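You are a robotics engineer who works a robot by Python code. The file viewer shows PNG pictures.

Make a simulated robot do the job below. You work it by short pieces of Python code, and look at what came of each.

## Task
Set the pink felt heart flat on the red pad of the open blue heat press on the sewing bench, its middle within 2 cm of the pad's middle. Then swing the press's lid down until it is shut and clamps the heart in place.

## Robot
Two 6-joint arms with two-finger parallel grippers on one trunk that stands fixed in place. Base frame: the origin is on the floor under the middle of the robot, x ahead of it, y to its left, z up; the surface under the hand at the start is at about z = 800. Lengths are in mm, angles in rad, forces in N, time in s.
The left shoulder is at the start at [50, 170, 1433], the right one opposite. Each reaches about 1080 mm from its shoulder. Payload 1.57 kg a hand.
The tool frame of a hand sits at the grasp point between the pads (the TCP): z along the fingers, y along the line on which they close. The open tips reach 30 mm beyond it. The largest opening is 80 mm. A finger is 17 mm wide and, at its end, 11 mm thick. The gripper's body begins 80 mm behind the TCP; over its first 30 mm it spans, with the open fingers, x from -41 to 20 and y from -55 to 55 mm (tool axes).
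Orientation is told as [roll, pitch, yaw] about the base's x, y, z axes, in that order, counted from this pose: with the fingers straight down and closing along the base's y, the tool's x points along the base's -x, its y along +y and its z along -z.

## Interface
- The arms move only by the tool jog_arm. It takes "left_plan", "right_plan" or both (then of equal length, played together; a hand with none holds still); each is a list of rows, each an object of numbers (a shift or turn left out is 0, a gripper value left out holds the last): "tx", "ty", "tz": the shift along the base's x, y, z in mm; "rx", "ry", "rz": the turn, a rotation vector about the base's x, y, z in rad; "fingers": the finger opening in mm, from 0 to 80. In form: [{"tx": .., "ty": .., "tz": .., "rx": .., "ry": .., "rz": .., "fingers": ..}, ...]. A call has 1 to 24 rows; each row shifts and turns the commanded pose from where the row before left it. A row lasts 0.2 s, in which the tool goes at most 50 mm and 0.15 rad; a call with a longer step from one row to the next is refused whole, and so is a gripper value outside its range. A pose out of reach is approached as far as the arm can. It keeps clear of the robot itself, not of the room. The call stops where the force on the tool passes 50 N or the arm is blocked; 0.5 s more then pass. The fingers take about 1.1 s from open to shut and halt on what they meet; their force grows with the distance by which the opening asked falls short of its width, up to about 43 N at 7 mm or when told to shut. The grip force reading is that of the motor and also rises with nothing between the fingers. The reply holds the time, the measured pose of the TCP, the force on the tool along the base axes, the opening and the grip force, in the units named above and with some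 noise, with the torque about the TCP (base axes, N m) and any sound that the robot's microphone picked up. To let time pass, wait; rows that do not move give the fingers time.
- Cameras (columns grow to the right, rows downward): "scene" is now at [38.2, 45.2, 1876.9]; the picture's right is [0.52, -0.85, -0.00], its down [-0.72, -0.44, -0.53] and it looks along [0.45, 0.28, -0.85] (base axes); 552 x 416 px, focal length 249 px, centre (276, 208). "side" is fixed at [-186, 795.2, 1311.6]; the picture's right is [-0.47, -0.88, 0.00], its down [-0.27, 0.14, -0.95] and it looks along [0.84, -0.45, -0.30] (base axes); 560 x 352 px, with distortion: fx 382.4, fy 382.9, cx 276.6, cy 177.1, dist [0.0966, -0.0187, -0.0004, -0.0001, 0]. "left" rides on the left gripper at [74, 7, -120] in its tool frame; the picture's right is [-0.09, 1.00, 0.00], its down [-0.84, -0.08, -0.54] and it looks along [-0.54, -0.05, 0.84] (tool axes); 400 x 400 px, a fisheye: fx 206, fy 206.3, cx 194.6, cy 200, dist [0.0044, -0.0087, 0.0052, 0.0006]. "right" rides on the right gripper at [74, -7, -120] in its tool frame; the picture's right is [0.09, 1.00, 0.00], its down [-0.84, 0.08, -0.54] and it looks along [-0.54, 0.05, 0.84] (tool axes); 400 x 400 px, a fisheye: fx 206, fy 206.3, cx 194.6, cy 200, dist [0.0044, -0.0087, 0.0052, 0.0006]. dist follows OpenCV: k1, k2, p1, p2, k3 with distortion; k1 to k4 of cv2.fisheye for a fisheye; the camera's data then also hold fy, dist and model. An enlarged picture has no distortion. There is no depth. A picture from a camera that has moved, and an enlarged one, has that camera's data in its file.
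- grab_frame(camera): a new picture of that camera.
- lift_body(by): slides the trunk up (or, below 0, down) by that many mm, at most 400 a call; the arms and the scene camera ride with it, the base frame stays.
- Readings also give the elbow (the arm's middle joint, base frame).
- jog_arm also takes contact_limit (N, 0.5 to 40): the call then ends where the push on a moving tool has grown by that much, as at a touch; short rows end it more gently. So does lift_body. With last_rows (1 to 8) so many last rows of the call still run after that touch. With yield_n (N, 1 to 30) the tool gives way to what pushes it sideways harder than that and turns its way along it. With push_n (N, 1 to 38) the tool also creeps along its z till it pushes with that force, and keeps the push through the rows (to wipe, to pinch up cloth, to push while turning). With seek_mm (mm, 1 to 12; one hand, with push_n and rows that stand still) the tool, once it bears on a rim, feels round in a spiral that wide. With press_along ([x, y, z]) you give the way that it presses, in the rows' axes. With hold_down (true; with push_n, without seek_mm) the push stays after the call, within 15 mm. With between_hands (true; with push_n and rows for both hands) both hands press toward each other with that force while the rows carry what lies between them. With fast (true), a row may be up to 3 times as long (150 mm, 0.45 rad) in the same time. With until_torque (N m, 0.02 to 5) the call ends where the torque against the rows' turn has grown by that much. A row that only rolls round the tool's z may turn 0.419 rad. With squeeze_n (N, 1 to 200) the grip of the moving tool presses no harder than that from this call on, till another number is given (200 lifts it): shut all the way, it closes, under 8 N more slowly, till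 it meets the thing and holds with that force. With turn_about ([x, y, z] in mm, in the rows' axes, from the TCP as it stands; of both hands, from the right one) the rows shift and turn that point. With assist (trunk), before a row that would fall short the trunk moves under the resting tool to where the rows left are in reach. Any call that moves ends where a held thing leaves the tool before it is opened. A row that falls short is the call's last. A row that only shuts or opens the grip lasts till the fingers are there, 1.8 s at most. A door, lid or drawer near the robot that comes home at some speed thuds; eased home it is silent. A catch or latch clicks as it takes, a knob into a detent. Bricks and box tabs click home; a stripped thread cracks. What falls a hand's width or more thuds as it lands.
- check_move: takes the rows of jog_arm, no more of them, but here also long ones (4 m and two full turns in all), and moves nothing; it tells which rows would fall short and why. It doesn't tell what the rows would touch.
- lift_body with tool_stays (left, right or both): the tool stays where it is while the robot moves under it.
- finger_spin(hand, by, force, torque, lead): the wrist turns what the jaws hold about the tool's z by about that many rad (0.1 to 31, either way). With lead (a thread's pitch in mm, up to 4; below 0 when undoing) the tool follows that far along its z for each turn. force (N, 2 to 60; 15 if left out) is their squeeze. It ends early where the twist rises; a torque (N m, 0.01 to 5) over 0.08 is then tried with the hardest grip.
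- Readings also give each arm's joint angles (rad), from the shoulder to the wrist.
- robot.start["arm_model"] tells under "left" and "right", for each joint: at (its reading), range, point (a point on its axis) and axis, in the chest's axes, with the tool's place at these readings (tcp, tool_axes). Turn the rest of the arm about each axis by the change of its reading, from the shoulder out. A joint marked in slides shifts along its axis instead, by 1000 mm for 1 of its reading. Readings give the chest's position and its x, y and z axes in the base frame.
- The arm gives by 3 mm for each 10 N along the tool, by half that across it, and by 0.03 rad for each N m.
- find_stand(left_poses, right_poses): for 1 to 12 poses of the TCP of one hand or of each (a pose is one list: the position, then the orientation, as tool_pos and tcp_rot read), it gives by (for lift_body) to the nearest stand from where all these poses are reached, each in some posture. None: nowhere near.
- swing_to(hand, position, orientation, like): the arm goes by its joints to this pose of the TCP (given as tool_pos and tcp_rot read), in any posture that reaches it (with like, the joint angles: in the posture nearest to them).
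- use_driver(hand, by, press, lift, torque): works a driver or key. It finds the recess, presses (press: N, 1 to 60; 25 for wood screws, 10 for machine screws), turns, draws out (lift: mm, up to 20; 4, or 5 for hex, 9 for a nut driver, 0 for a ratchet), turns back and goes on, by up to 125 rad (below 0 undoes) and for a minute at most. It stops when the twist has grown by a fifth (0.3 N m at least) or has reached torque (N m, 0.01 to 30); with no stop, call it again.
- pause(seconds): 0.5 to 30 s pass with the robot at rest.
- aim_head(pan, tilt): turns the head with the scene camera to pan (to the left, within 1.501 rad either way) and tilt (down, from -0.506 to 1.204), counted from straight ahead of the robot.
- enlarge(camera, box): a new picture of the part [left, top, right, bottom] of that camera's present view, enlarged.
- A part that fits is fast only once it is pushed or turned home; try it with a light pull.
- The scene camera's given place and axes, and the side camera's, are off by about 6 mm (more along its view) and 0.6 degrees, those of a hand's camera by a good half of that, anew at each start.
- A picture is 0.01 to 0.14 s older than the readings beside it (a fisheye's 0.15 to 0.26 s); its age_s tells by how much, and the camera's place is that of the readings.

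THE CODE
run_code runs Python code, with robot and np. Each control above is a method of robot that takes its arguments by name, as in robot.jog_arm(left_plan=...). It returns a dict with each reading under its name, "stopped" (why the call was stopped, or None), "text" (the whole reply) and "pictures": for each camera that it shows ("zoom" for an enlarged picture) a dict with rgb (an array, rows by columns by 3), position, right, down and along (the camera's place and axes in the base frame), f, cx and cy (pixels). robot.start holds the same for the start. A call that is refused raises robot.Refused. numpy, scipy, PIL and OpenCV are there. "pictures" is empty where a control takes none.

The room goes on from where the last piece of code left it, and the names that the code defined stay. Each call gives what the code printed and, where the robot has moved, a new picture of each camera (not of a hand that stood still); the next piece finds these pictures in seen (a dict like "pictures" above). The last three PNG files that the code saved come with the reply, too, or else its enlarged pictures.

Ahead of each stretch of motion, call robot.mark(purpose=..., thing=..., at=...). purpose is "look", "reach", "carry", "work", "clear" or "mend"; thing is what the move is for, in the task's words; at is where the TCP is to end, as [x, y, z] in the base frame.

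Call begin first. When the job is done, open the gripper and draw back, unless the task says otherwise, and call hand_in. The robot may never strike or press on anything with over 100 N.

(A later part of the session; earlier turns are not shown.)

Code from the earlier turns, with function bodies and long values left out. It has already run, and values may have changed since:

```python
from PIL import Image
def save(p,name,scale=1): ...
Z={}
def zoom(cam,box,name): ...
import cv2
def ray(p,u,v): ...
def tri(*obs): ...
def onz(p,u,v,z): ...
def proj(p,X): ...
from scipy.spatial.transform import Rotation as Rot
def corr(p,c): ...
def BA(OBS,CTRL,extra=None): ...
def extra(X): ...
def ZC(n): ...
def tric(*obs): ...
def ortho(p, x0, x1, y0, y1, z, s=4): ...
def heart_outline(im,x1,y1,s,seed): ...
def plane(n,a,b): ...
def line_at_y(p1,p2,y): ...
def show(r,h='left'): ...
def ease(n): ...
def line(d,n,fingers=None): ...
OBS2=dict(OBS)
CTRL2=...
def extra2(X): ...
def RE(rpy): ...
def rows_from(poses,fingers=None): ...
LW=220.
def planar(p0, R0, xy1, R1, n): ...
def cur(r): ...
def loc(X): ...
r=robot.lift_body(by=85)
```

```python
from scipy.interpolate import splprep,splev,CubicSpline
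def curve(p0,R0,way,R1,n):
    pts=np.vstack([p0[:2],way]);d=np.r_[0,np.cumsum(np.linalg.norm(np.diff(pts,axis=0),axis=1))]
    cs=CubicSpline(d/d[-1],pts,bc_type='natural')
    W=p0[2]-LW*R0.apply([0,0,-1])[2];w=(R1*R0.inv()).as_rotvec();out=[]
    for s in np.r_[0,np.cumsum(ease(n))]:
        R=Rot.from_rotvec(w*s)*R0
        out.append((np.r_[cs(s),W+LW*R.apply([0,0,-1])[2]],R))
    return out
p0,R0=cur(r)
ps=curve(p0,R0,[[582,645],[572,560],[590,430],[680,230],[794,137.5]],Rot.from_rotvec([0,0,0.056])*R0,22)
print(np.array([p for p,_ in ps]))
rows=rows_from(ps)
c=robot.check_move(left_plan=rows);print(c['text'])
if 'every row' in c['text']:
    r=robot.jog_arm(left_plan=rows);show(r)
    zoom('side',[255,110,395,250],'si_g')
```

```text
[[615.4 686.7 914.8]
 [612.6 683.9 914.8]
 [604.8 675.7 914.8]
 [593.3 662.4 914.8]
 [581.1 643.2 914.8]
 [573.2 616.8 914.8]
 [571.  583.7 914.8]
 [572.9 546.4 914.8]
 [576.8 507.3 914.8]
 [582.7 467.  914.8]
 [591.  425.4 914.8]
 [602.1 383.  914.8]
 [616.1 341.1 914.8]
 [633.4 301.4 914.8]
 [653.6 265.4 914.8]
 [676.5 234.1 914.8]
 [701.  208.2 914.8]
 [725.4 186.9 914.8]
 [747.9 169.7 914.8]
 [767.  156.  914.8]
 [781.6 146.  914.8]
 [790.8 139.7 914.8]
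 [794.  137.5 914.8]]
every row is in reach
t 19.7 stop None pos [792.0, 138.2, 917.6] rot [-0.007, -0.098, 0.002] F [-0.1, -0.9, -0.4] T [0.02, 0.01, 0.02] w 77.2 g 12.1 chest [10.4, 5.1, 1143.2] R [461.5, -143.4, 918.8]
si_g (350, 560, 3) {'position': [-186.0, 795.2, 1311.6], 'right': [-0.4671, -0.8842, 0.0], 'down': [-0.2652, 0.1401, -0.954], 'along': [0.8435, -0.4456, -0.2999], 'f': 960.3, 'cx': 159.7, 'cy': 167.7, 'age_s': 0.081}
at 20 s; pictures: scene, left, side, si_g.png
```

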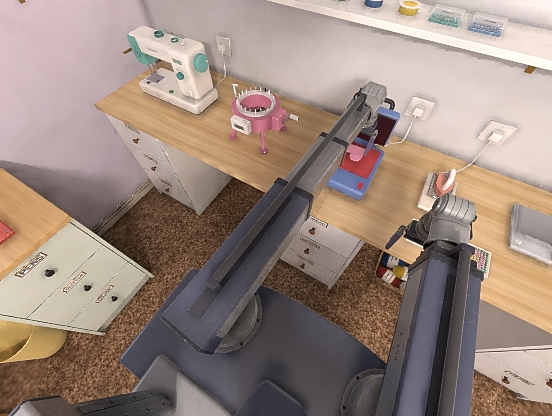

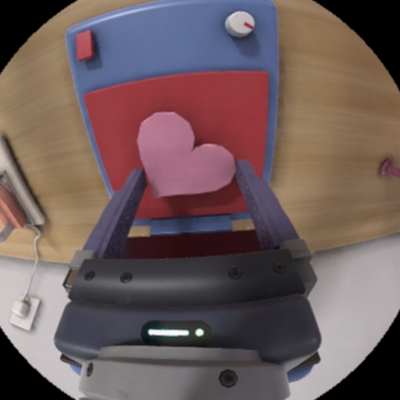

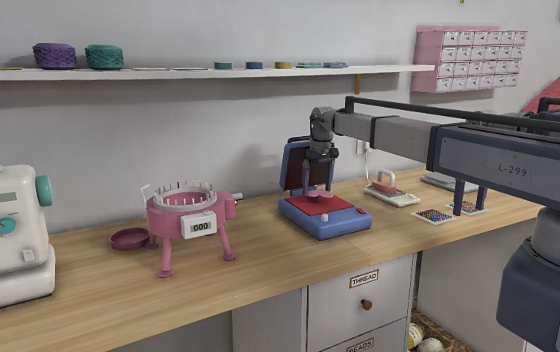

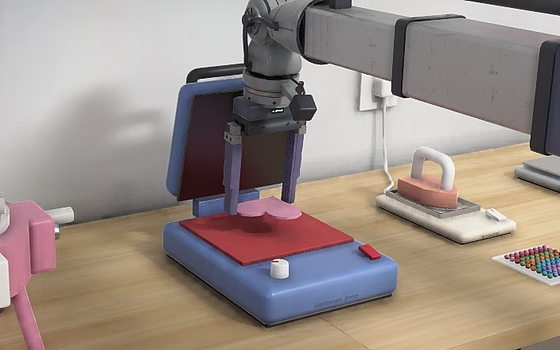

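```python
Z['l_pad']=seen['left'];p=ZC('l_pad')
im1=ortho(p,690,900,30,240,856.5,3);im2=ortho(p,690,900,30,240,917.6-27.5,3)
Image.fromarray(np.hstack([im1,im2])).save('ortho.png')
print(onz(p,85,94,856.5),onz(p,269,71,856.5))
def pinkmask(im):
    a=im.astype(float);return ((a[...,2]>a[...,1]+12)&(a[...,0]>a[...,2]+12)&(a[...,1]>65)).astype(np.uint8)
def pinkstats(im,x1,y1,s):
    m=pinkmask(im);m=cv2.morphologyEx(m,cv2.MORPH_OPEN,np.ones((5,5)));n,l,st,ce=cv2.connectedComponentsWithStats(m);k=1+st[1:,4].argmax()
    return np.array([x1-ce[k][1]/s,y1-ce[k][0]/s]),np.array([x1-(st[k,1]+st[k,3]/2)/s,y1-(st[k,0]+st[k,2]/2)/s]),st[k,4]/s/s
print(pinkstats(im2,900,240,3))
```

```text
[717.8  48.9 856.5] [716.1 210.4 856.5]
(array([781.8, 132.1]), array([777., 137.]), np.float64(4112.777777777778))
at 20 s; pictures: ortho.png
```

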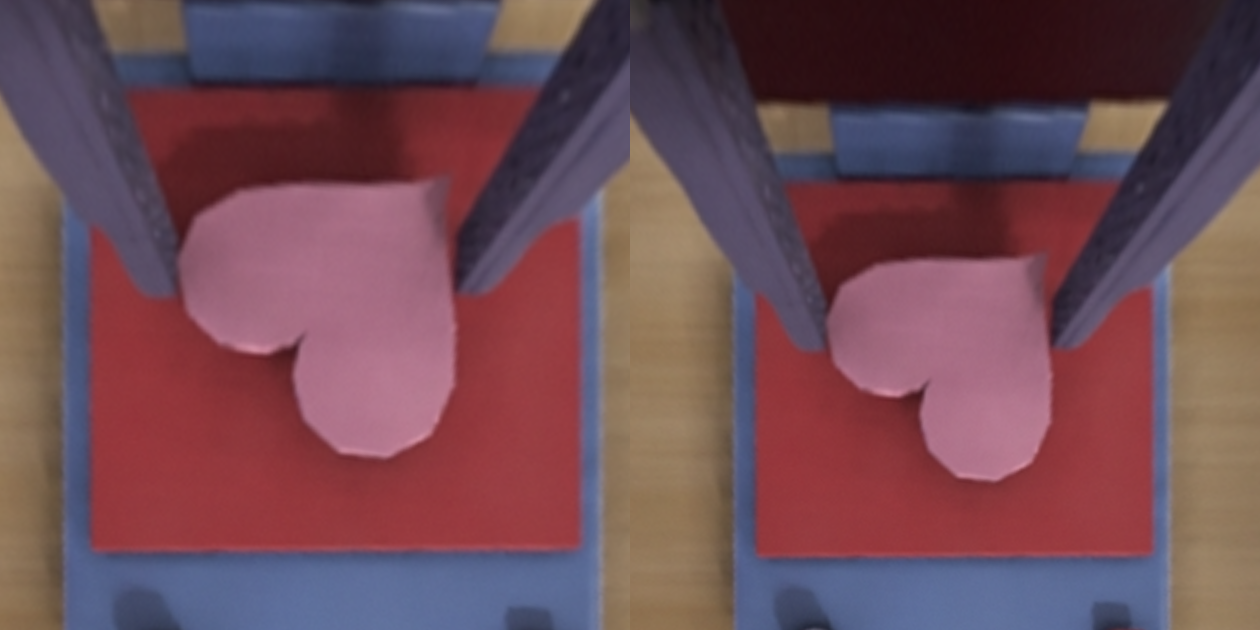

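```python
zoom('left',[55,0,295,240],'l_pad2');save(Z['l_pad2'],'a.png',2)
zoom('side',[275,100,355,180],'si_h');save(Z['si_h'],'b.png',2)
save(Z['l_pad'],'c.png',3)
```

```text
l_pad2 (400, 400, 3) {'position': [707.5, 145.2, 1029.6], 'right': [0.0893, 0.996, 0.0046], 'down': [0.7796, -0.0728, 0.6219], 'along': [0.6199, -0.0519, -0.7831], 'f': 133.8, 'cx': 286.8, 'cy': 286.8, 'age_s': 0.23}
si_h (350, 560, 3) {'position': [-186.0, 795.2, 1311.6], 'right': [-0.4671, -0.8842, 0.0], 'down': [-0.2652, 0.1401, -0.954], 'along': [0.8435, -0.4456, -0.2999], 'f': 1681.6, 'cx': 111.7, 'cy': 337.1, 'age_s': 0.081}
at 20 s; pictures: si_h.png, b.png, c.png
```

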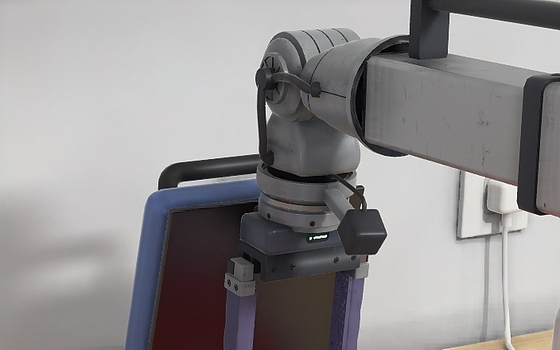

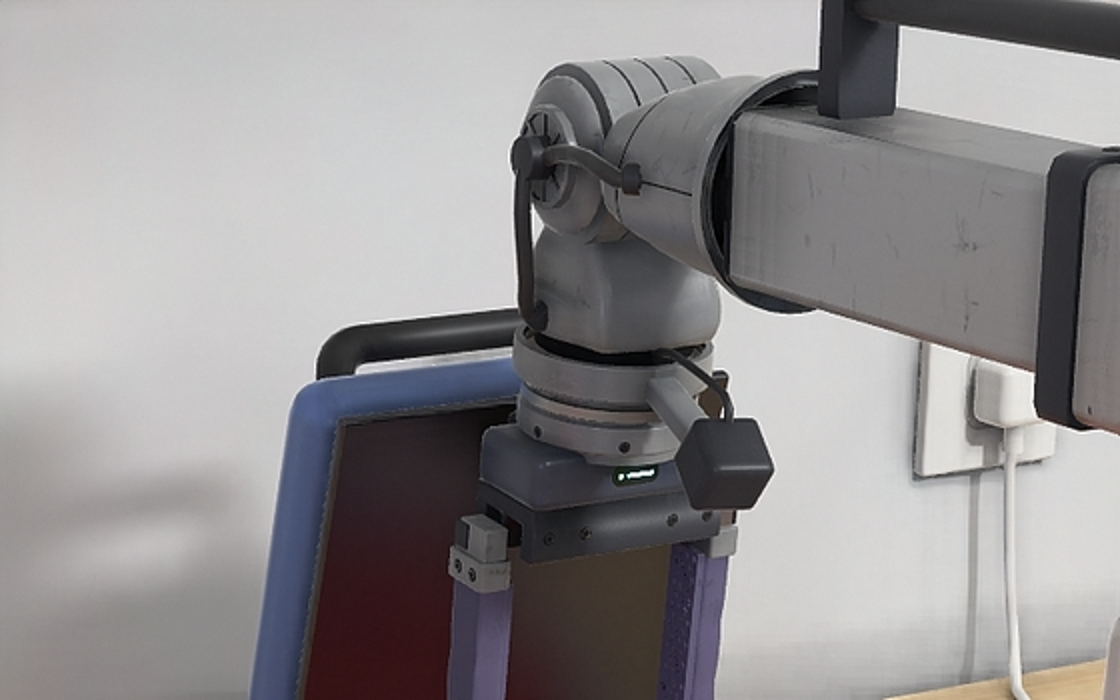

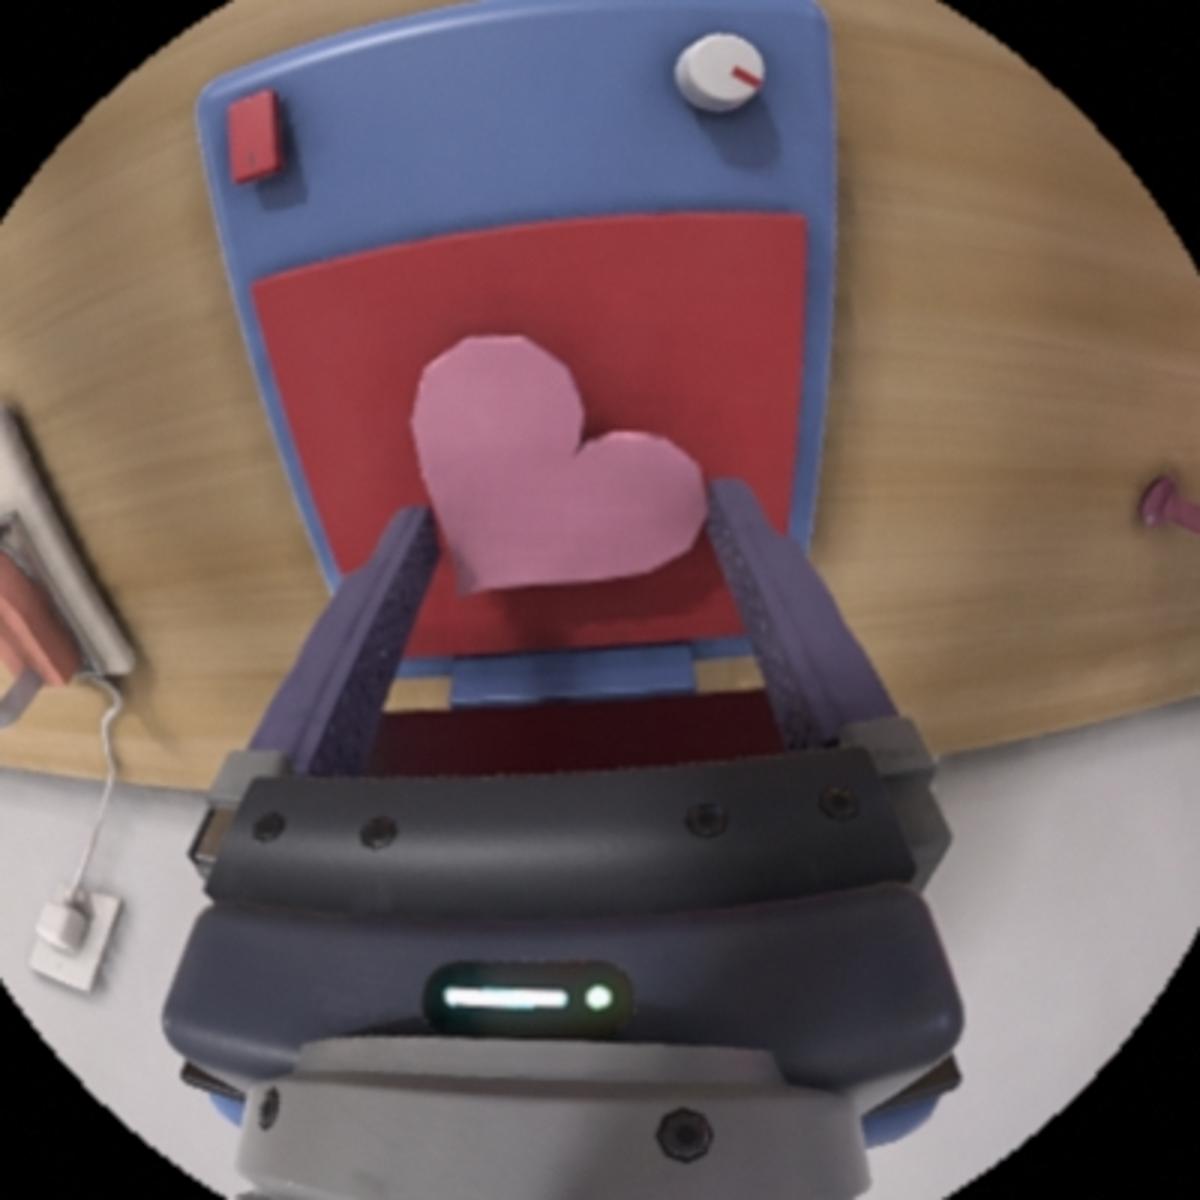

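```python
OBS3={k:list(v) for k,v in OBS2.items()}
def a3(k,u,v):OBS3.setdefault(k,[]).append(('l_pad',u/3-1/3,v/3-1/3))
a3('padFR',252,283);a3('padFL',806,215);a3('knob',726,66);a3('plTL',960,1077);a3('plTR',181,1080);a3('neckL',695,688);a3('neckR',450,701)
OBS3['neckL']+=[('sc_lid',114,292),('si_lid',205,304)];OBS3['neckR']+=[('sc_lid',283,368),('si_lid',327,283)]
for k,uv in dict(padFL=(149,273),padFR=(290,329),padBL=(202,194),padBR=(334,242),plTL=(229,72),plTR=(393,125),plBL=(208,176),plBR=(345,222),knob=(154,298)).items():OBS3[k].append(('sc_press3',)+uv)
C,PX,o=BA(OBS3,CTRL2,extra2)
print(o.cost,len(o.fun),np.abs(o.fun).max())
for k in C:print(k,C[k][:3],np.degrees(C[k][3:]).round(2).tolist())
for k in PX:
    if k[:2] in('pa','pl','ne','kn'):print(k,PX[k])
padc=np.mean([PX[k] for k in('padFL','padFR','padBL','padBR')],0);print('pad centre',padc)
p=ZC('l_pad');im2=ortho(p,690,900,30,240,917.6-27.5,3);print(pinkstats(im2,900,240,3))
print('handle L',tric(('sc_lid',215,52),('si_lid',199,50),('r_lid',209,283),('sc_press3',291,43)))
print('handle R',tric(('sc_lid',387,113),('si_lid',309,41),('sc_press3',375,65)))
```

```text
64.52568720861848 297 2.18399621695346
sc [ 5.9  4.3 -7. ] [-0.18, 0.25, 0.33]
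si [-2.6 -1.9  0.9] [-0.18, -0.16, 0.0]
l [ 3.1  1.8 -5.7] [-0.27, 0.07, -0.15]
r [-1.3  0.2  1.5] [0.22, -0.25, 0.26]
padFL [715.6 212.4 853.5]
padFR [716.6  44.4 853.8]
padBL [873.3 213.1 854. ]
padBR [875.5  45.3 854. ]
knob [674.  188.4 864.2]
plTL [ 838.9  213.8 1032.3]
plTR [ 838.2   44.4 1033. ]
plBL [878.  212.5 880.8]
plBR [877.8  44.3 881.9]
neckL [883.3 178.1 872.4]
neckR [883.1  79.2 871.6]
pad centre [795.2 128.8 853.8]
(array([781.8, 132.1]), array([776.8, 137. ]), np.float64(4196.0))
handle L (array([ 906.5,  172.7, 1043.1]), array([0.7, 1.3, 1.6, 1.8]))
handle R (array([ 909. ,   85.4, 1042.9]), array([2. , 3. , 1.6]))
at 20 s; pictures: none, as the robot has not moved
```

```python
robot.mark(purpose='carry',thing='pink felt heart',at=[802,135.5,885])
r=robot.jog_arm(left_plan=line([9.5,-2.5,0],3));show(r)
r=robot.lift_body(by=-38,contact_limit=2.0);show(r)
zoom('side',[280,170,370,226],'si_i')
```

```text
t 20.6 stop None pos [800.8, 135.5, 916.6] rot [-0.007, -0.098, 0.002] F [0.1, -0.7, 0.3] T [0.0, 0.0, -0.01] w 77.2 g 12.3 chest [10.4, 5.1, 1143.2] R [461.6, -143.3, 918.7]
t 23.2 stop the force on the tool changed by as much as was asked; the commanded pose is now the measured one pos [802.5, 136.5, 887.9] rot [-0.004, -0.103, 0.0] F [-0.4, 0.1, -0.3] T [0.0, 0.04, 0.01] w 77.1 g 12.1 chest [9.5, 4.3, 1113.2] R [462.7, -142.6, 889.6]
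si_i (350, 560, 3) {'position': [-186.0, 795.2, 1311.6], 'right': [-0.4671, -0.8842, 0.0], 'down': [-0.2652, 0.1401, -0.954], 'along': [0.8435, -0.4456, -0.2999], 'f': 2391.9, 'cx': -21.3, 'cy': 44.7, 'age_s': 0.082}
at 23 s; pictures: scene, right, left, side, si_i.png
```

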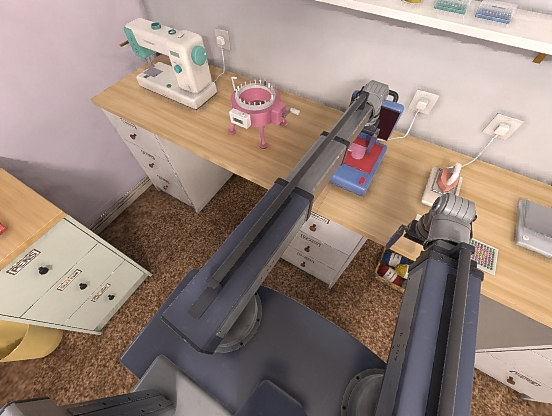

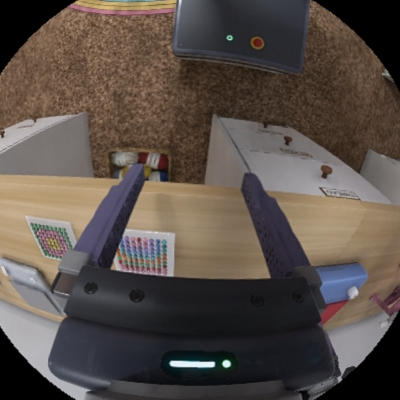

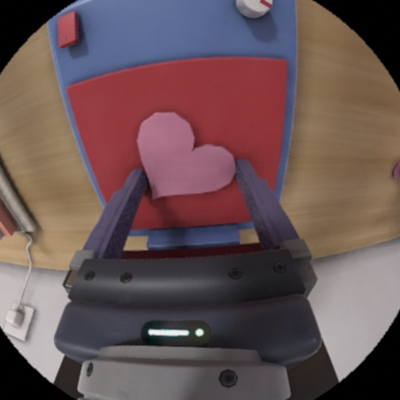

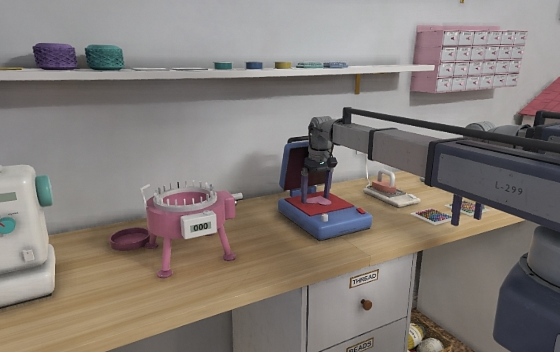

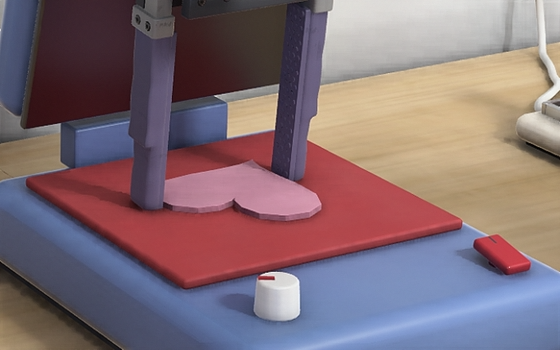

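```python
robot.mark(purpose='clear',thing='pink felt heart',at=[802,136,903])
r=robot.jog_arm(left_plan=[{'fingers':80}]+line([0,0,15],3));show(r);print(r['text'])
zoom('side',[280,170,370,226],'si_i')
```

```text
t 23.8 stop None pos [800.9, 134.1, 886.4] rot [0.0, -0.1, 0.002] F [0.2, -0.5, 2.0] T [0.05, 0.0, -0.04] w 79.6 g 0.0 chest [9.2, 4.0, 1113.0] R [462.2, -143.0, 889.4]
time_s: 23.8
left_tool_pos: [800.9, 134.1, 886.4]
left_tcp_rot: [0.0, -0.1, 0.002]
left_contact_force: [0.2, -0.5, 2.0]
left_wrist_torque: [0.05, 0.0, -0.04]
left_gripper_width: 79.6
left_grip_force: 0.0
left_joint angles: [-0.054, 0.0, 0.168, 0.154, -0.007, -1.461, 0.054]
left_elbow: [670.1, 137.7, 1112.1]
left hand out of reach, approached as far as the arm can: row 2 (row 2: the arm can't take that pose from this posture; short by 4.0 mm and 0.0 rad)
right_tool_pos: [462.2, -143.0, 889.4]
right_tcp_rot: [-0.001, 0.001, 0.001]
right_contact_force: [-0.1, 0.7, 0.1]
right_wrist_torque: [0.01, 0.0, -0.01]
right_gripper_width: 80.0
right_grip_force: 0.1
right_joint angles: [-0.056, 0.0, 0.0, 0.003, 0.002, -1.564, 0.056]
right_elbow: [352.0, -154.4, 1111.8]
left joints allow a turn about the tool's z of: [2.967, -2.967]
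trunk travel left (down, up): [-617.0, 353.0]
chest position: [9.2, 4.0, 1113.0]
chest axes: [[1.0, -0.0002, -0.0087], [0.0001, 1.0, -0.0039], [0.0087, 0.0039, 1.0]]
head pan, tilt: [0.548, 1.0]
si_i (350, 560, 3) {'position': [-186.0, 795.2, 1311.6], 'right': [-0.4671, -0.8842, 0.0], 'down': [-0.2652, 0.1401, -0.954], 'along': [0.8435, -0.4456, -0.2999], 'f': 2391.9, 'cx': -21.3, 'cy': 44.7, 'age_s': 0.08}
at 24 s; pictures: scene, side, si_i.png
```

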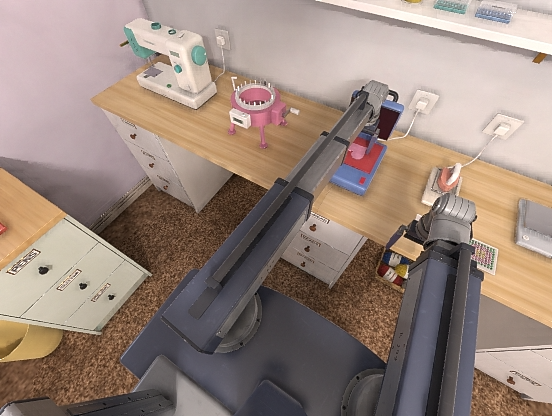

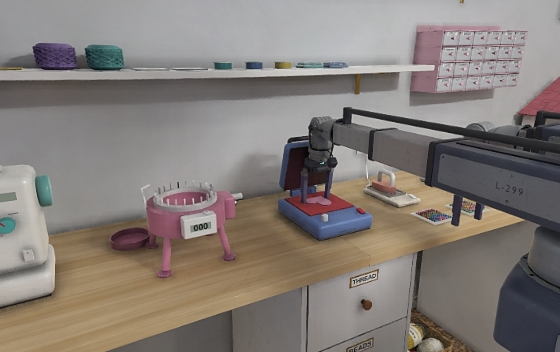

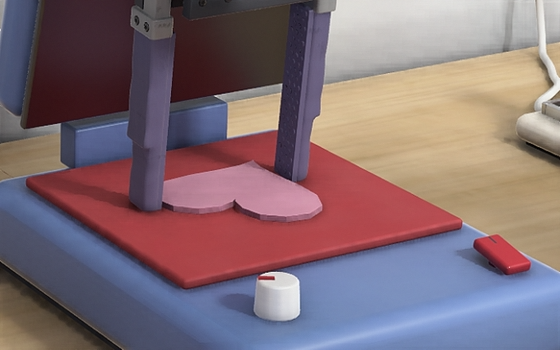

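```python
robot.mark(purpose='clear',thing='pink felt heart',at=[801,135,906])
r=robot.lift_body(by=20);show(r)
zoom('side',[280,170,370,226],'si_i')
Z['l_pad3']=robot.grab_frame(camera='left')['pictures']['left']
p=ZC('l_pad3');im=ortho(p,690,900,30,240,857.5,3);print(pinkstats(im,900,240,3))
Image.fromarray(ortho(p,690,900,30,240,853.8,3)).save('ortho.png')
```

```text
t 24.5 stop None pos [801.5, 135.0, 908.3] rot [-0.001, -0.1, 0.002] F [0.3, 0.2, -0.6] T [0.02, 0.0, -0.03] w 79.7 g 0.0 chest [10.0, 4.8, 1134.1] R [461.4, -142.9, 910.4]
si_i (350, 560, 3) {'position': [-186.0, 795.2, 1311.6], 'right': [-0.4671, -0.8842, 0.0], 'down': [-0.2652, 0.1401, -0.954], 'along': [0.8435, -0.4456, -0.2999], 'f': 2391.9, 'cx': -21.3, 'cy': 44.7, 'age_s': 0.131}
(array([797.6, 127.9]), array([792. , 133.3]), np.float64(4803.777777777778))
at 25 s; pictures: scene, right, left, side, si_i.png, ortho.png
```

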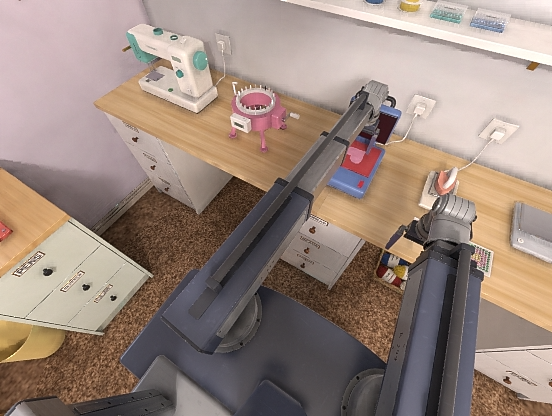

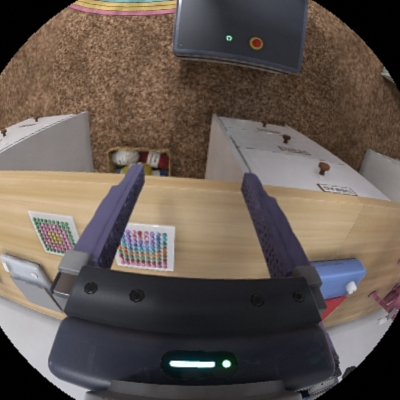

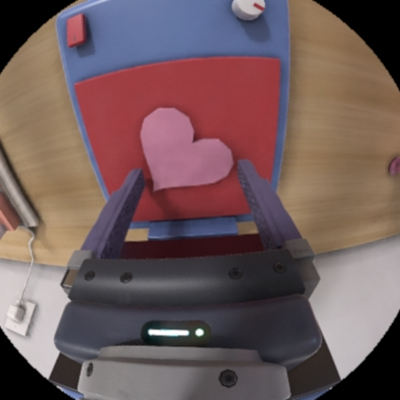

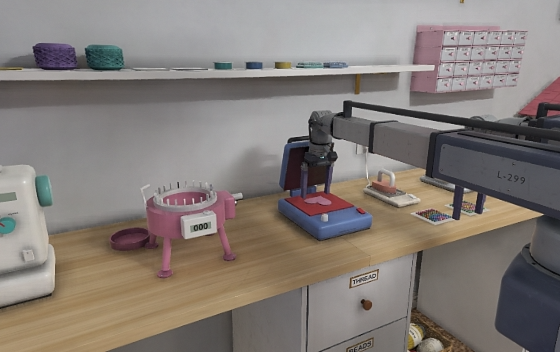

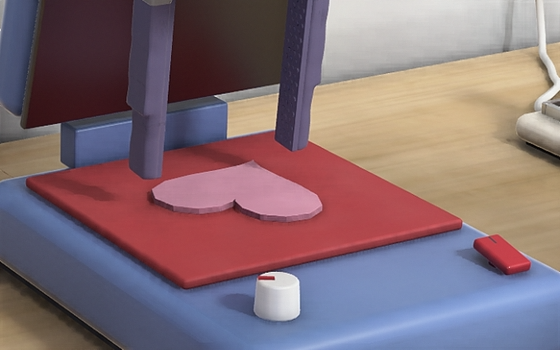

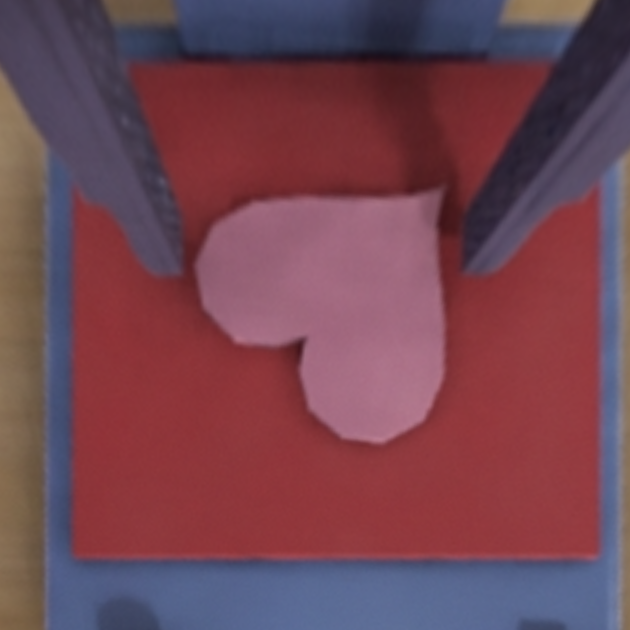

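```python
C3=C;C2,PX2,_=BA(OBS2,CTRL2,extra2);PX3=PX
C={k:(C2[k]+C3[k])/2 for k in C2};PX={k:(PX2[k]+PX3[k])/2 for k in PX2}
for k in PX:
    if k[:2] in('pa','pl'):print(k,PX[k])
def strip(n,y=140):
    # resample the picture on the plane y=const: x to the right, z up
    p=ZC(n);s=5;xs=np.arange(820,935,1/s);zs=np.arange(1075,990,-1/s)
    Xg,Zg=np.meshgrid(xs,zs)
    o=np.array(p['position'])
    # use the y at which the ray passes the lid's top, so that every ray hits the mid-part of the lid
    k=np.hypot(Xg-o[0],Zg-o[2])/np.hypot(885-o[0],1045-o[2])
    d=np.stack([Xg-o[0],(y-o[1])*k,Zg-o[2]],-1)
    x,yy,zz=d@np.array(p['right']),d@np.array(p['down']),d@np.array(p['along'])
    im=cv2.remap(np.asarray(p['rgb']).astype(np.uint8),(p['cx']+p['f']*x/zz).astype(np.float32),(p['cy']+p['f']*yy/zz).astype(np.float32),cv2.INTER_CUBIC)
    return im
def pt(x,z):return (int((x-820)*5),int((1075-z)*5))
ims=[strip('r_lid',150),strip('sc_lid',130),strip('sc_press3',130),strip('si_lid',130)]
for im in ims:
    cv2.circle(im,pt(906,1044.5),int(7.5*5),(0,255,0),1);cv2.circle(im,pt(861,1036),50,(0,255,0),1);cv2.circle(im,pt(836.7,1034),3,(0,255,0),1)
Image.fromarray(np.vstack([np.hstack(ims[:2]),np.hstack(ims[2:])])).save('prof.png')
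zoom('side',[270,150,320,215],'si_hinge');save(Z['si_hinge'],'b.png',2)
```

```text
padFL [713.5 214.  854.9]
padFR [715.   45.8 855.2]
padBL [871.  214.5 855.3]
padBR [873.6  46.9 855.3]
plTL [ 836.8  215.  1033.7]
plTR [ 836.7   45.9 1034. ]
plBL [875.9 213.8 882.5]
plBR [876.   45.9 882.8]
si_hinge (350, 560, 3) {'position': [-186.0, 795.2, 1311.6], 'right': [-0.4671, -0.8842, 0.0], 'down': [-0.2652, 0.1401, -0.954], 'along': [0.8435, -0.4456, -0.2999], 'f': 2064.2, 'cx': 180.7, 'cy': 145.9, 'age_s': 0.131}
at 25 s; pictures: prof.png, si_hinge.png, b.png
```

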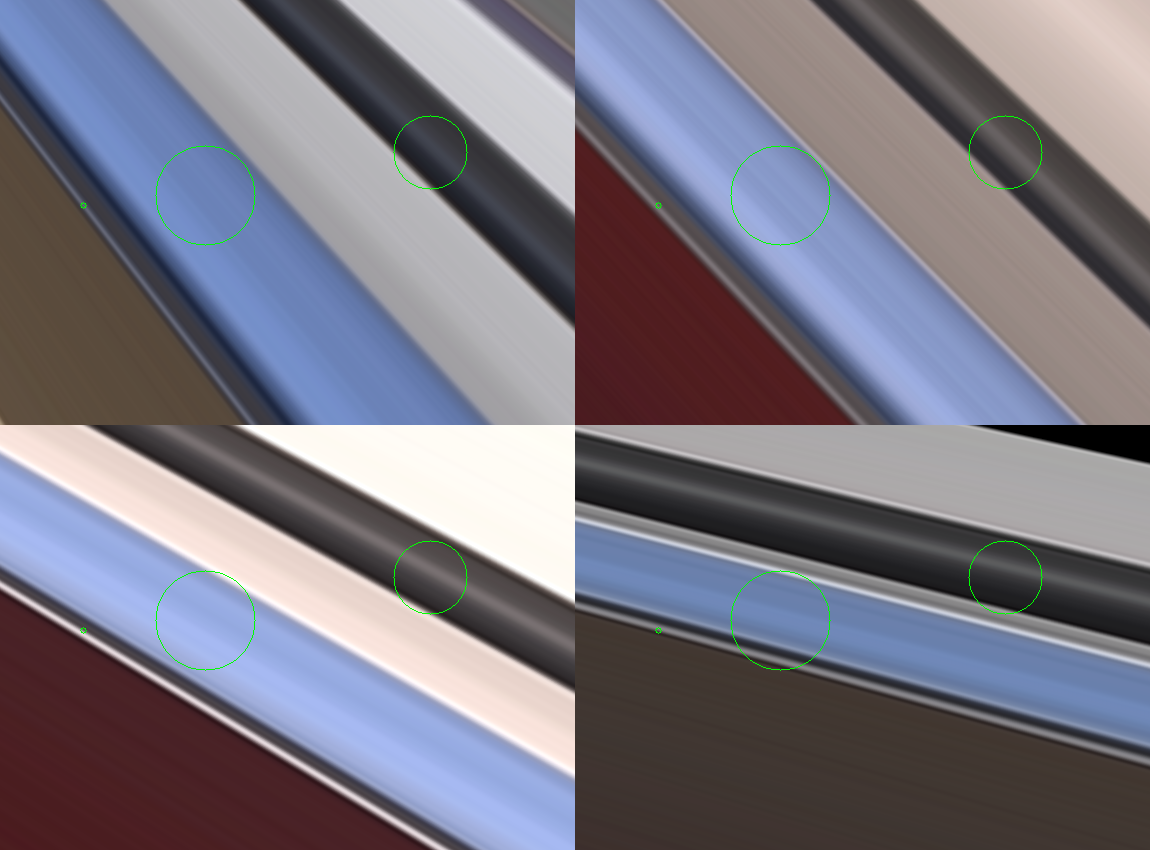

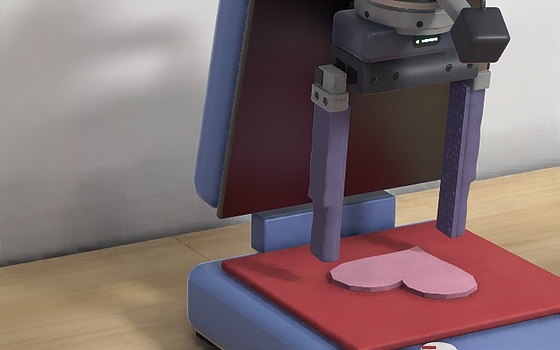

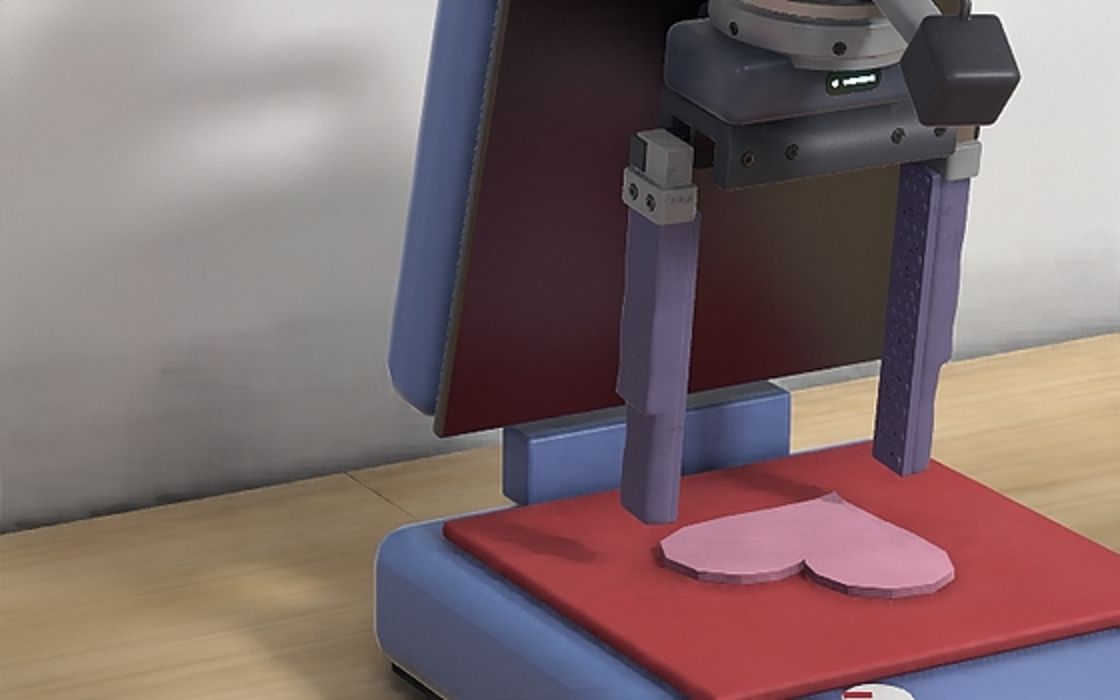

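```python
Hx,Hz=890.,867.;TH0=np.radians(75.5);BAR=np.array([906.5,1044.5]);YC=129.5
def un(th):return np.array([-np.cos(th),np.sin(th)]),np.array([np.sin(th),np.cos(th)])
def set_bar():
    global aB,bB
    u,n=un(TH0);aB,bB=(BAR-[Hx,Hz])@u,(BAR-[Hx,Hz])@n
set_bar()
def bar(th):
    u,n=un(th);return np.array([Hx,Hz])+aB*u+bB*n
def Rtool(phi,psi): # phi: fingers lean to +x ; psi: fingers lean to -y
    return Rot.from_rotvec([0,-phi,0])*Rot.from_rotvec([-psi,0,0])*Rot.from_rotvec([0,0,-np.pi/2])
T0=np.diag([-1,1,-1.])
def boxpts(x,y,z,s=4):
    g=np.stack(np.meshgrid(*[np.linspace(a,b,max(2,int(abs(b-a)/s)+1)) for a,b in(x,y,z)]),-1).reshape(-1,3);return g
def hand_parts(w):
    h=w/2;d={}
    for s,nm in((1,'f+'),(-1,'f-')):
        d[nm]=np.vstack([boxpts((-8.5,8.5),(s*h,s*(h+11)),(0,30),2),boxpts((-8.5,8.5),(s*h,s*(h+15)),(-90,5),2.5)])
    d['body']=np.vstack([boxpts((-41,20),(-42,42),(-125,-80),5),boxpts((-35,35),(-35,35),(-255,-125),10)])
    d['cam']=boxpts((52,98),(-12,26),(-148,-100),6)
    return d
def sdbox(P,lo,hi):
    q=np.maximum(np.array(lo)-P,P-np.array(hi));return np.linalg.norm(np.maximum(q,0),axis=1)+np.minimum(q.max(1),0)
def sdcap(P,A,B,rad):
    A=np.array(A,float);B=np.array(B,float);t=np.clip((P-A)@(B-A)/((B-A)@(B-A)),0,1);return np.linalg.norm(P-A-np.outer(t,B-A),axis=1)-rad
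def clear(p,R,w,th):
    u,n=un(th);out={}
    for nm,pts in hand_parts(w).items():
        P=p+R.apply(pts@T0);q=P[:,[0,2]]-[Hx,Hz];L=np.c_[q@u,P[:,1],q@n]
        for ob,d in(('lid',sdbox(L,(15,YC-91,-10),(180,YC+91,25))),('bar',sdcap(L,(aB,YC-44,bB),(aB,YC+44,bB),7.5)),
            ('post',np.minimum(sdcap(L,(aB,YC-44,20),(aB,YC-44,bB),7.5),sdcap(L,(aB,YC+44,20),(aB,YC+44,bB),7.5))),
            ('base',sdbox(P,(630,YC-95,800),(895,YC+95,860))),('shelf',sdbox(P,(900,-600,1250),(1100,1300,1270)))):
            v=d.min()
            if ob not in out or v<out[ob][0]:out[ob]=(round(float(v),1),nm)
    return out
p0,R0=cur(r);W=p0[2]-LW*R0.apply([0,0,-1])[2];print('W',W)
def pose_at(X,phi,L=235.):
    # the point L from the wrist lies at X
    psi=np.arccos((W-X[2])/L/np.cos(phi));R=Rtool(phi,psi)
    return np.array(X,float)-(L-LW)*R.apply([0,0,-1]),R
YG=120.;PH0=np.radians(8)
pg,Rg=pose_at([BAR[0],YG,BAR[1]],PH0);print('grasp',pg,Rg.as_euler('xyz').round(3).tolist(),clear(pg,Rg,28,TH0),clear(pg,Rg,15,TH0))
pa,Ra=pose_at([BAR[0]-32*np.tan(PH0),YG,BAR[1]+32],PH0);print('pre',pa,clear(pa,Ra,28,TH0))
def sm(t):t=np.clip(t,0,1);return t*t*(3-2*t)
def trap(t,a=0.2):
    t=np.clip(t,0,1);v=1/(1-a)
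    return v*t*t/(2*a) if t<a else (1-v*(1-t)**2/(2*a) if t>1-a else v*(t-a/2))
wv=(Ra*R0.inv()).as_rotvec();print(np.linalg.norm(wv))
ps=[];fs=[]
for i in range(25):
    s=trap((i-0.5)/18.5);R=Rot.from_rotvec(wv*s)*R0
    x=p0[0]+(768-p0[0])*sm(i/5)+(pa[0]-768)*sm((i-13)/11)
    y=p0[1]+(pa[1]-p0[1])*s
    ps.append((np.array([x,y,W+LW*R.apply([0,0,-1])[2]]),R));fs.append(80 if i<2 else 28)
for i,(p,R) in enumerate(ps):print(i,p,clear(p,R,max(28,min(80,80-(i-3)*12)),TH0))
rowsA=rows_from(ps,fs[1:]);print(robot.check_move(left_plan=rowsA)['text'])
```

```text
W 1127.2008069107167
grasp [ 905.8  134.  1049.8] [0.377, -1.183, -1.922] {'lid': (6.1, 'f-'), 'bar': (6.5, 'f+'), 'post': (4.4, 'f-'), 'base': (138.0, 'cam'), 'shelf': (73.2, 'body')} {'lid': (6.9, 'body'), 'bar': (0.0, 'f+'), 'post': (3.8, 'f-'), 'base': (138.0, 'cam'), 'shelf': (73.2, 'body')}
pre [ 901.5  134.6 1079.7] {'lid': (17.1, 'f-'), 'bar': (17.5, 'f+'), 'post': (23.6, 'f-'), 'base': (147.9, 'cam'), 'shelf': (76.6, 'body')}
1.9946977345252832
0 [801.5 135.  908.3] {'lid': (5.7, 'body'), 'bar': (69.5, 'body'), 'post': (29.8, 'body'), 'base': (17.6, 'f+'), 'shelf': (122.7, 'body')}
1 [798.  135.  908.4] {'lid': (9.4, 'body'), 'bar': (73.3, 'body'), 'post': (33.4, 'body'), 'base': (17.5, 'f+'), 'shelf': (125.7, 'body')}
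2 [789.7 135.  908.9] {'lid': (19.0, 'body'), 'bar': (83.0, 'body'), 'post': (42.9, 'body'), 'base': (17.1, 'f+'), 'shelf': (135.2, 'body')}
3 [779.8 135.  910.4] {'lid': (31.2, 'body'), 'bar': (95.2, 'body'), 'post': (55.1, 'body'), 'base': (16.9, 'f+'), 'shelf': (149.4, 'body')}
4 [771.5 135.  913.8] {'lid': (42.2, 'body'), 'bar': (106.0, 'body'), 'post': (65.8, 'body'), 'base': (18.7, 'f+'), 'shelf': (165.3, 'body')}
5 [768.  134.9 919.7] {'lid': (47.1, 'body'), 'bar': (110.7, 'body'), 'post': (70.6, 'body'), 'base': (23.6, 'f+'), 'shelf': (178.1, 'body')}
6 [768.  134.9 927.4] {'lid': (46.6, 'body'), 'bar': (110.2, 'body'), 'post': (70.2, 'body'), 'base': (31.5, 'f+'), 'shelf': (186.3, 'body')}
7 [768.  134.9 936.9] {'lid': (45.4, 'body'), 'bar': (109.1, 'body'), 'post': (69.2, 'body'), 'base': (41.9, 'f+'), 'shelf': (192.4, 'body')}
8 [768.  134.9 948. ] {'lid': (43.6, 'body'), 'bar': (108.2, 'body'), 'post': (68.7, 'body'), 'base': (53.9, 'f+'), 'shelf': (196.4, 'body')}
9 [768.  134.8 960.3] {'lid': (42.4, 'body'), 'bar': (107.7, 'body'), 'post': (69.2, 'body'), 'base': (67.2, 'f+'), 'shelf': (198.0, 'body')}
10 [768.  134.8 973.8] {'lid': (43.8, 'body'), 'bar': (108.0, 'body'), 'post': (71.2, 'body'), 'base': (82.2, 'f+'), 'shelf': (197.1, 'body')}
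11 [768.  134.8 988.2] {'lid': (48.2, 'body'), 'bar': (109.4, 'body'), 'post': (74.9, 'body'), 'base': (98.5, 'f+'), 'shelf': (193.9, 'body')}
12 [ 768.   134.8 1003.2] {'lid': (43.9, 'f+'), 'bar': (108.7, 'f+'), 'post': (72.9, 'f+'), 'base': (115.7, 'f+'), 'shelf': (188.6, 'body')}
13 [ 768.   134.7 1018.5] {'lid': (39.9, 'f+'), 'bar': (103.1, 'f+'), 'post': (69.3, 'f+'), 'base': (127.8, 'cam'), 'shelf': (181.4, 'body')}
14 [ 771.1  134.7 1033.9] {'lid': (33.4, 'f+'), 'bar': (96.7, 'f+'), 'post': (62.0, 'f+'), 'base': (132.5, 'cam'), 'shelf': (169.8, 'body')}
15 [ 779.6  134.7 1049.1] {'lid': (25.5, 'f+'), 'bar': (88.8, 'f+'), 'post': (55.5, 'f+'), 'base': (137.2, 'cam'), 'shelf': (151.6, 'body')}
16 [ 792.4  134.7 1062.8] {'lid': (16.6, 'f+'), 'bar': (77.7, 'f+'), 'post': (47.2, 'f+'), 'base': (141.7, 'cam'), 'shelf': (129.9, 'body')}
17 [ 808.1  134.7 1072.4] {'lid': (19.7, 'f+'), 'bar': (64.2, 'f+'), 'post': (39.0, 'f+'), 'base': (145.1, 'cam'), 'shelf': (109.8, 'body')}
18 [ 825.7  134.6 1077.9] {'lid': (22.2, 'f+'), 'bar': (50.4, 'f+'), 'post': (34.0, 'f+'), 'base': (147.1, 'cam'), 'shelf': (93.9, 'body')}
19 [ 843.9  134.6 1079.7] {'lid': (20.6, 'f+'), 'bar': (35.6, 'f+'), 'post': (31.4, 'f+'), 'base': (147.8, 'cam'), 'shelf': (83.7, 'body')}
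20 [ 861.4  134.6 1079.7] {'lid': (20.0, 'f-'), 'bar': (22.7, 'f+'), 'post': (27.8, 'f+'), 'base': (147.8, 'cam'), 'shelf': (78.3, 'body')}
21 [ 877.2  134.6 1079.7] {'lid': (16.0, 'f-'), 'bar': (16.7, 'f+'), 'post': (25.0, 'f+'), 'base': (147.8, 'cam'), 'shelf': (76.6, 'body')}
22 [ 889.9  134.6 1079.7] {'lid': (14.2, 'f-'), 'bar': (15.0, 'f+'), 'post': (23.8, 'f+'), 'base': (147.8, 'cam'), 'shelf': (76.6, 'body')}
23 [ 898.4  134.6 1079.7] {'lid': (15.5, 'f-'), 'bar': (16.3, 'f+'), 'post': (24.1, 'f-'), 'base': (147.8, 'cam'), 'shelf': (76.6, 'body')}
24 [ 901.5  134.6 1079.7] {'lid': (17.1, 'f-'), 'bar': (17.5, 'f+'), 'post': (23.6, 'f-'), 'base': (147.9, 'cam'), 'shelf': (76.6, 'body')}
every row is in reach
at 25 s; pictures: scene, side
```

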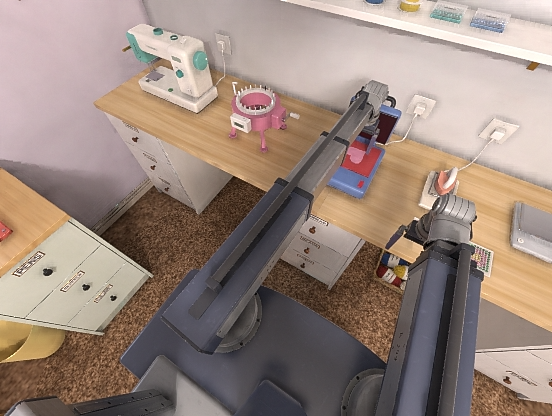

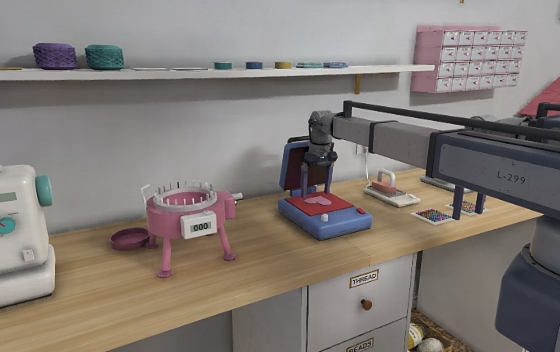

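```python
ps=[];fs=[]
for i in range(25):
    s=trap((i-0.5)/18.);R=Rot.from_rotvec(wv*s)*R0
    x=p0[0]+(766-p0[0])*sm(i/5)+(pa[0]-766)*sm((i-13.5)/10.5)
    y=p0[1]+(pa[1]-p0[1])*s
    ps.append((np.array([x,y,W+LW*R.apply([0,0,-1])[2]]),R));fs.append(80 if i<2 else 28)
print([min(v[0] for v in clear(p,R,max(28,min(80,80-(i-3)*12)),TH0).values()) for i,(p,R) in enumerate(ps)])
rowsA=rows_from(ps,fs[1:]);c=robot.check_move(left_plan=rowsA);print(c['text'])
if 'every row' in c['text']:
    robot.mark(purpose='reach',thing="press's lid (handle)",at=[float(v) for v in pg.round()])
    r=robot.jog_arm(left_plan=rowsA);show(r);print(r['left_joint angles'], 'out of reach' in r['text'])
    pm,Rm=cur(r);print(pa,np.degrees((Rm*Ra.inv()).as_rotvec()))
    Z['l_h1']=robot.grab_frame(camera='left')['pictures']['left'];save(Z['l_h1'],'c.png',3)
    zoom('scene',[330,70,410,130],'sc_h1')
    zoom('side',[265,110,345,160],'si_h1')
```

```text
[5.7, 9.6, 17.1, 17.0, 19.0, 24.3, 32.8, 43.9, 45.2, 44.5, 46.6, 48.9, 44.5, 40.5, 36.7, 32.6, 26.0, 25.2, 25.2, 21.3, 19.9, 16.6, 14.4, 15.4, 17.1]
every row is in reach
t 29.8 stop None pos [901.3, 135.5, 1078.2] rot [0.572, -1.317, -2.134] F [-0.4, 0.5, -0.2] T [-0.01, 0.05, 0.04] w 29.2 g 0.1 chest [11.2, 4.1, 1133.4] R [461.8, -143.1, 908.8]
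[0.208, 0.0, 0.234, 0.22, 1.351, -1.745, -1.758] False
[ 901.5  134.6 1079.7] [-0.3  0.2 -0.4]
sc_h1 (416, 552, 3) {'position': [36.5, 44.8, 1575.5], 'right': [0.5207, -0.8537, -0.001], 'down': [-0.723, -0.4403, -0.5323], 'along': [0.454, 0.2779, -0.8466], 'f': 1719.3, 'cx': -372.6, 'cy': 953.2, 'age_s': 0.042}
si_h1 (350, 560, 3) {'position': [-186.0, 795.2, 1311.6], 'right': [-0.4671, -0.8842, 0.0], 'down': [-0.2652, 0.1401, -0.954], 'along': [0.8435, -0.4456, -0.2999], 'f': 2685.3, 'cx': 81.4, 'cy': 469.3, 'age_s': 0.125}
at 30 s; pictures: scene, left, side, c.png, sc_h1.png, si_h1.png
```

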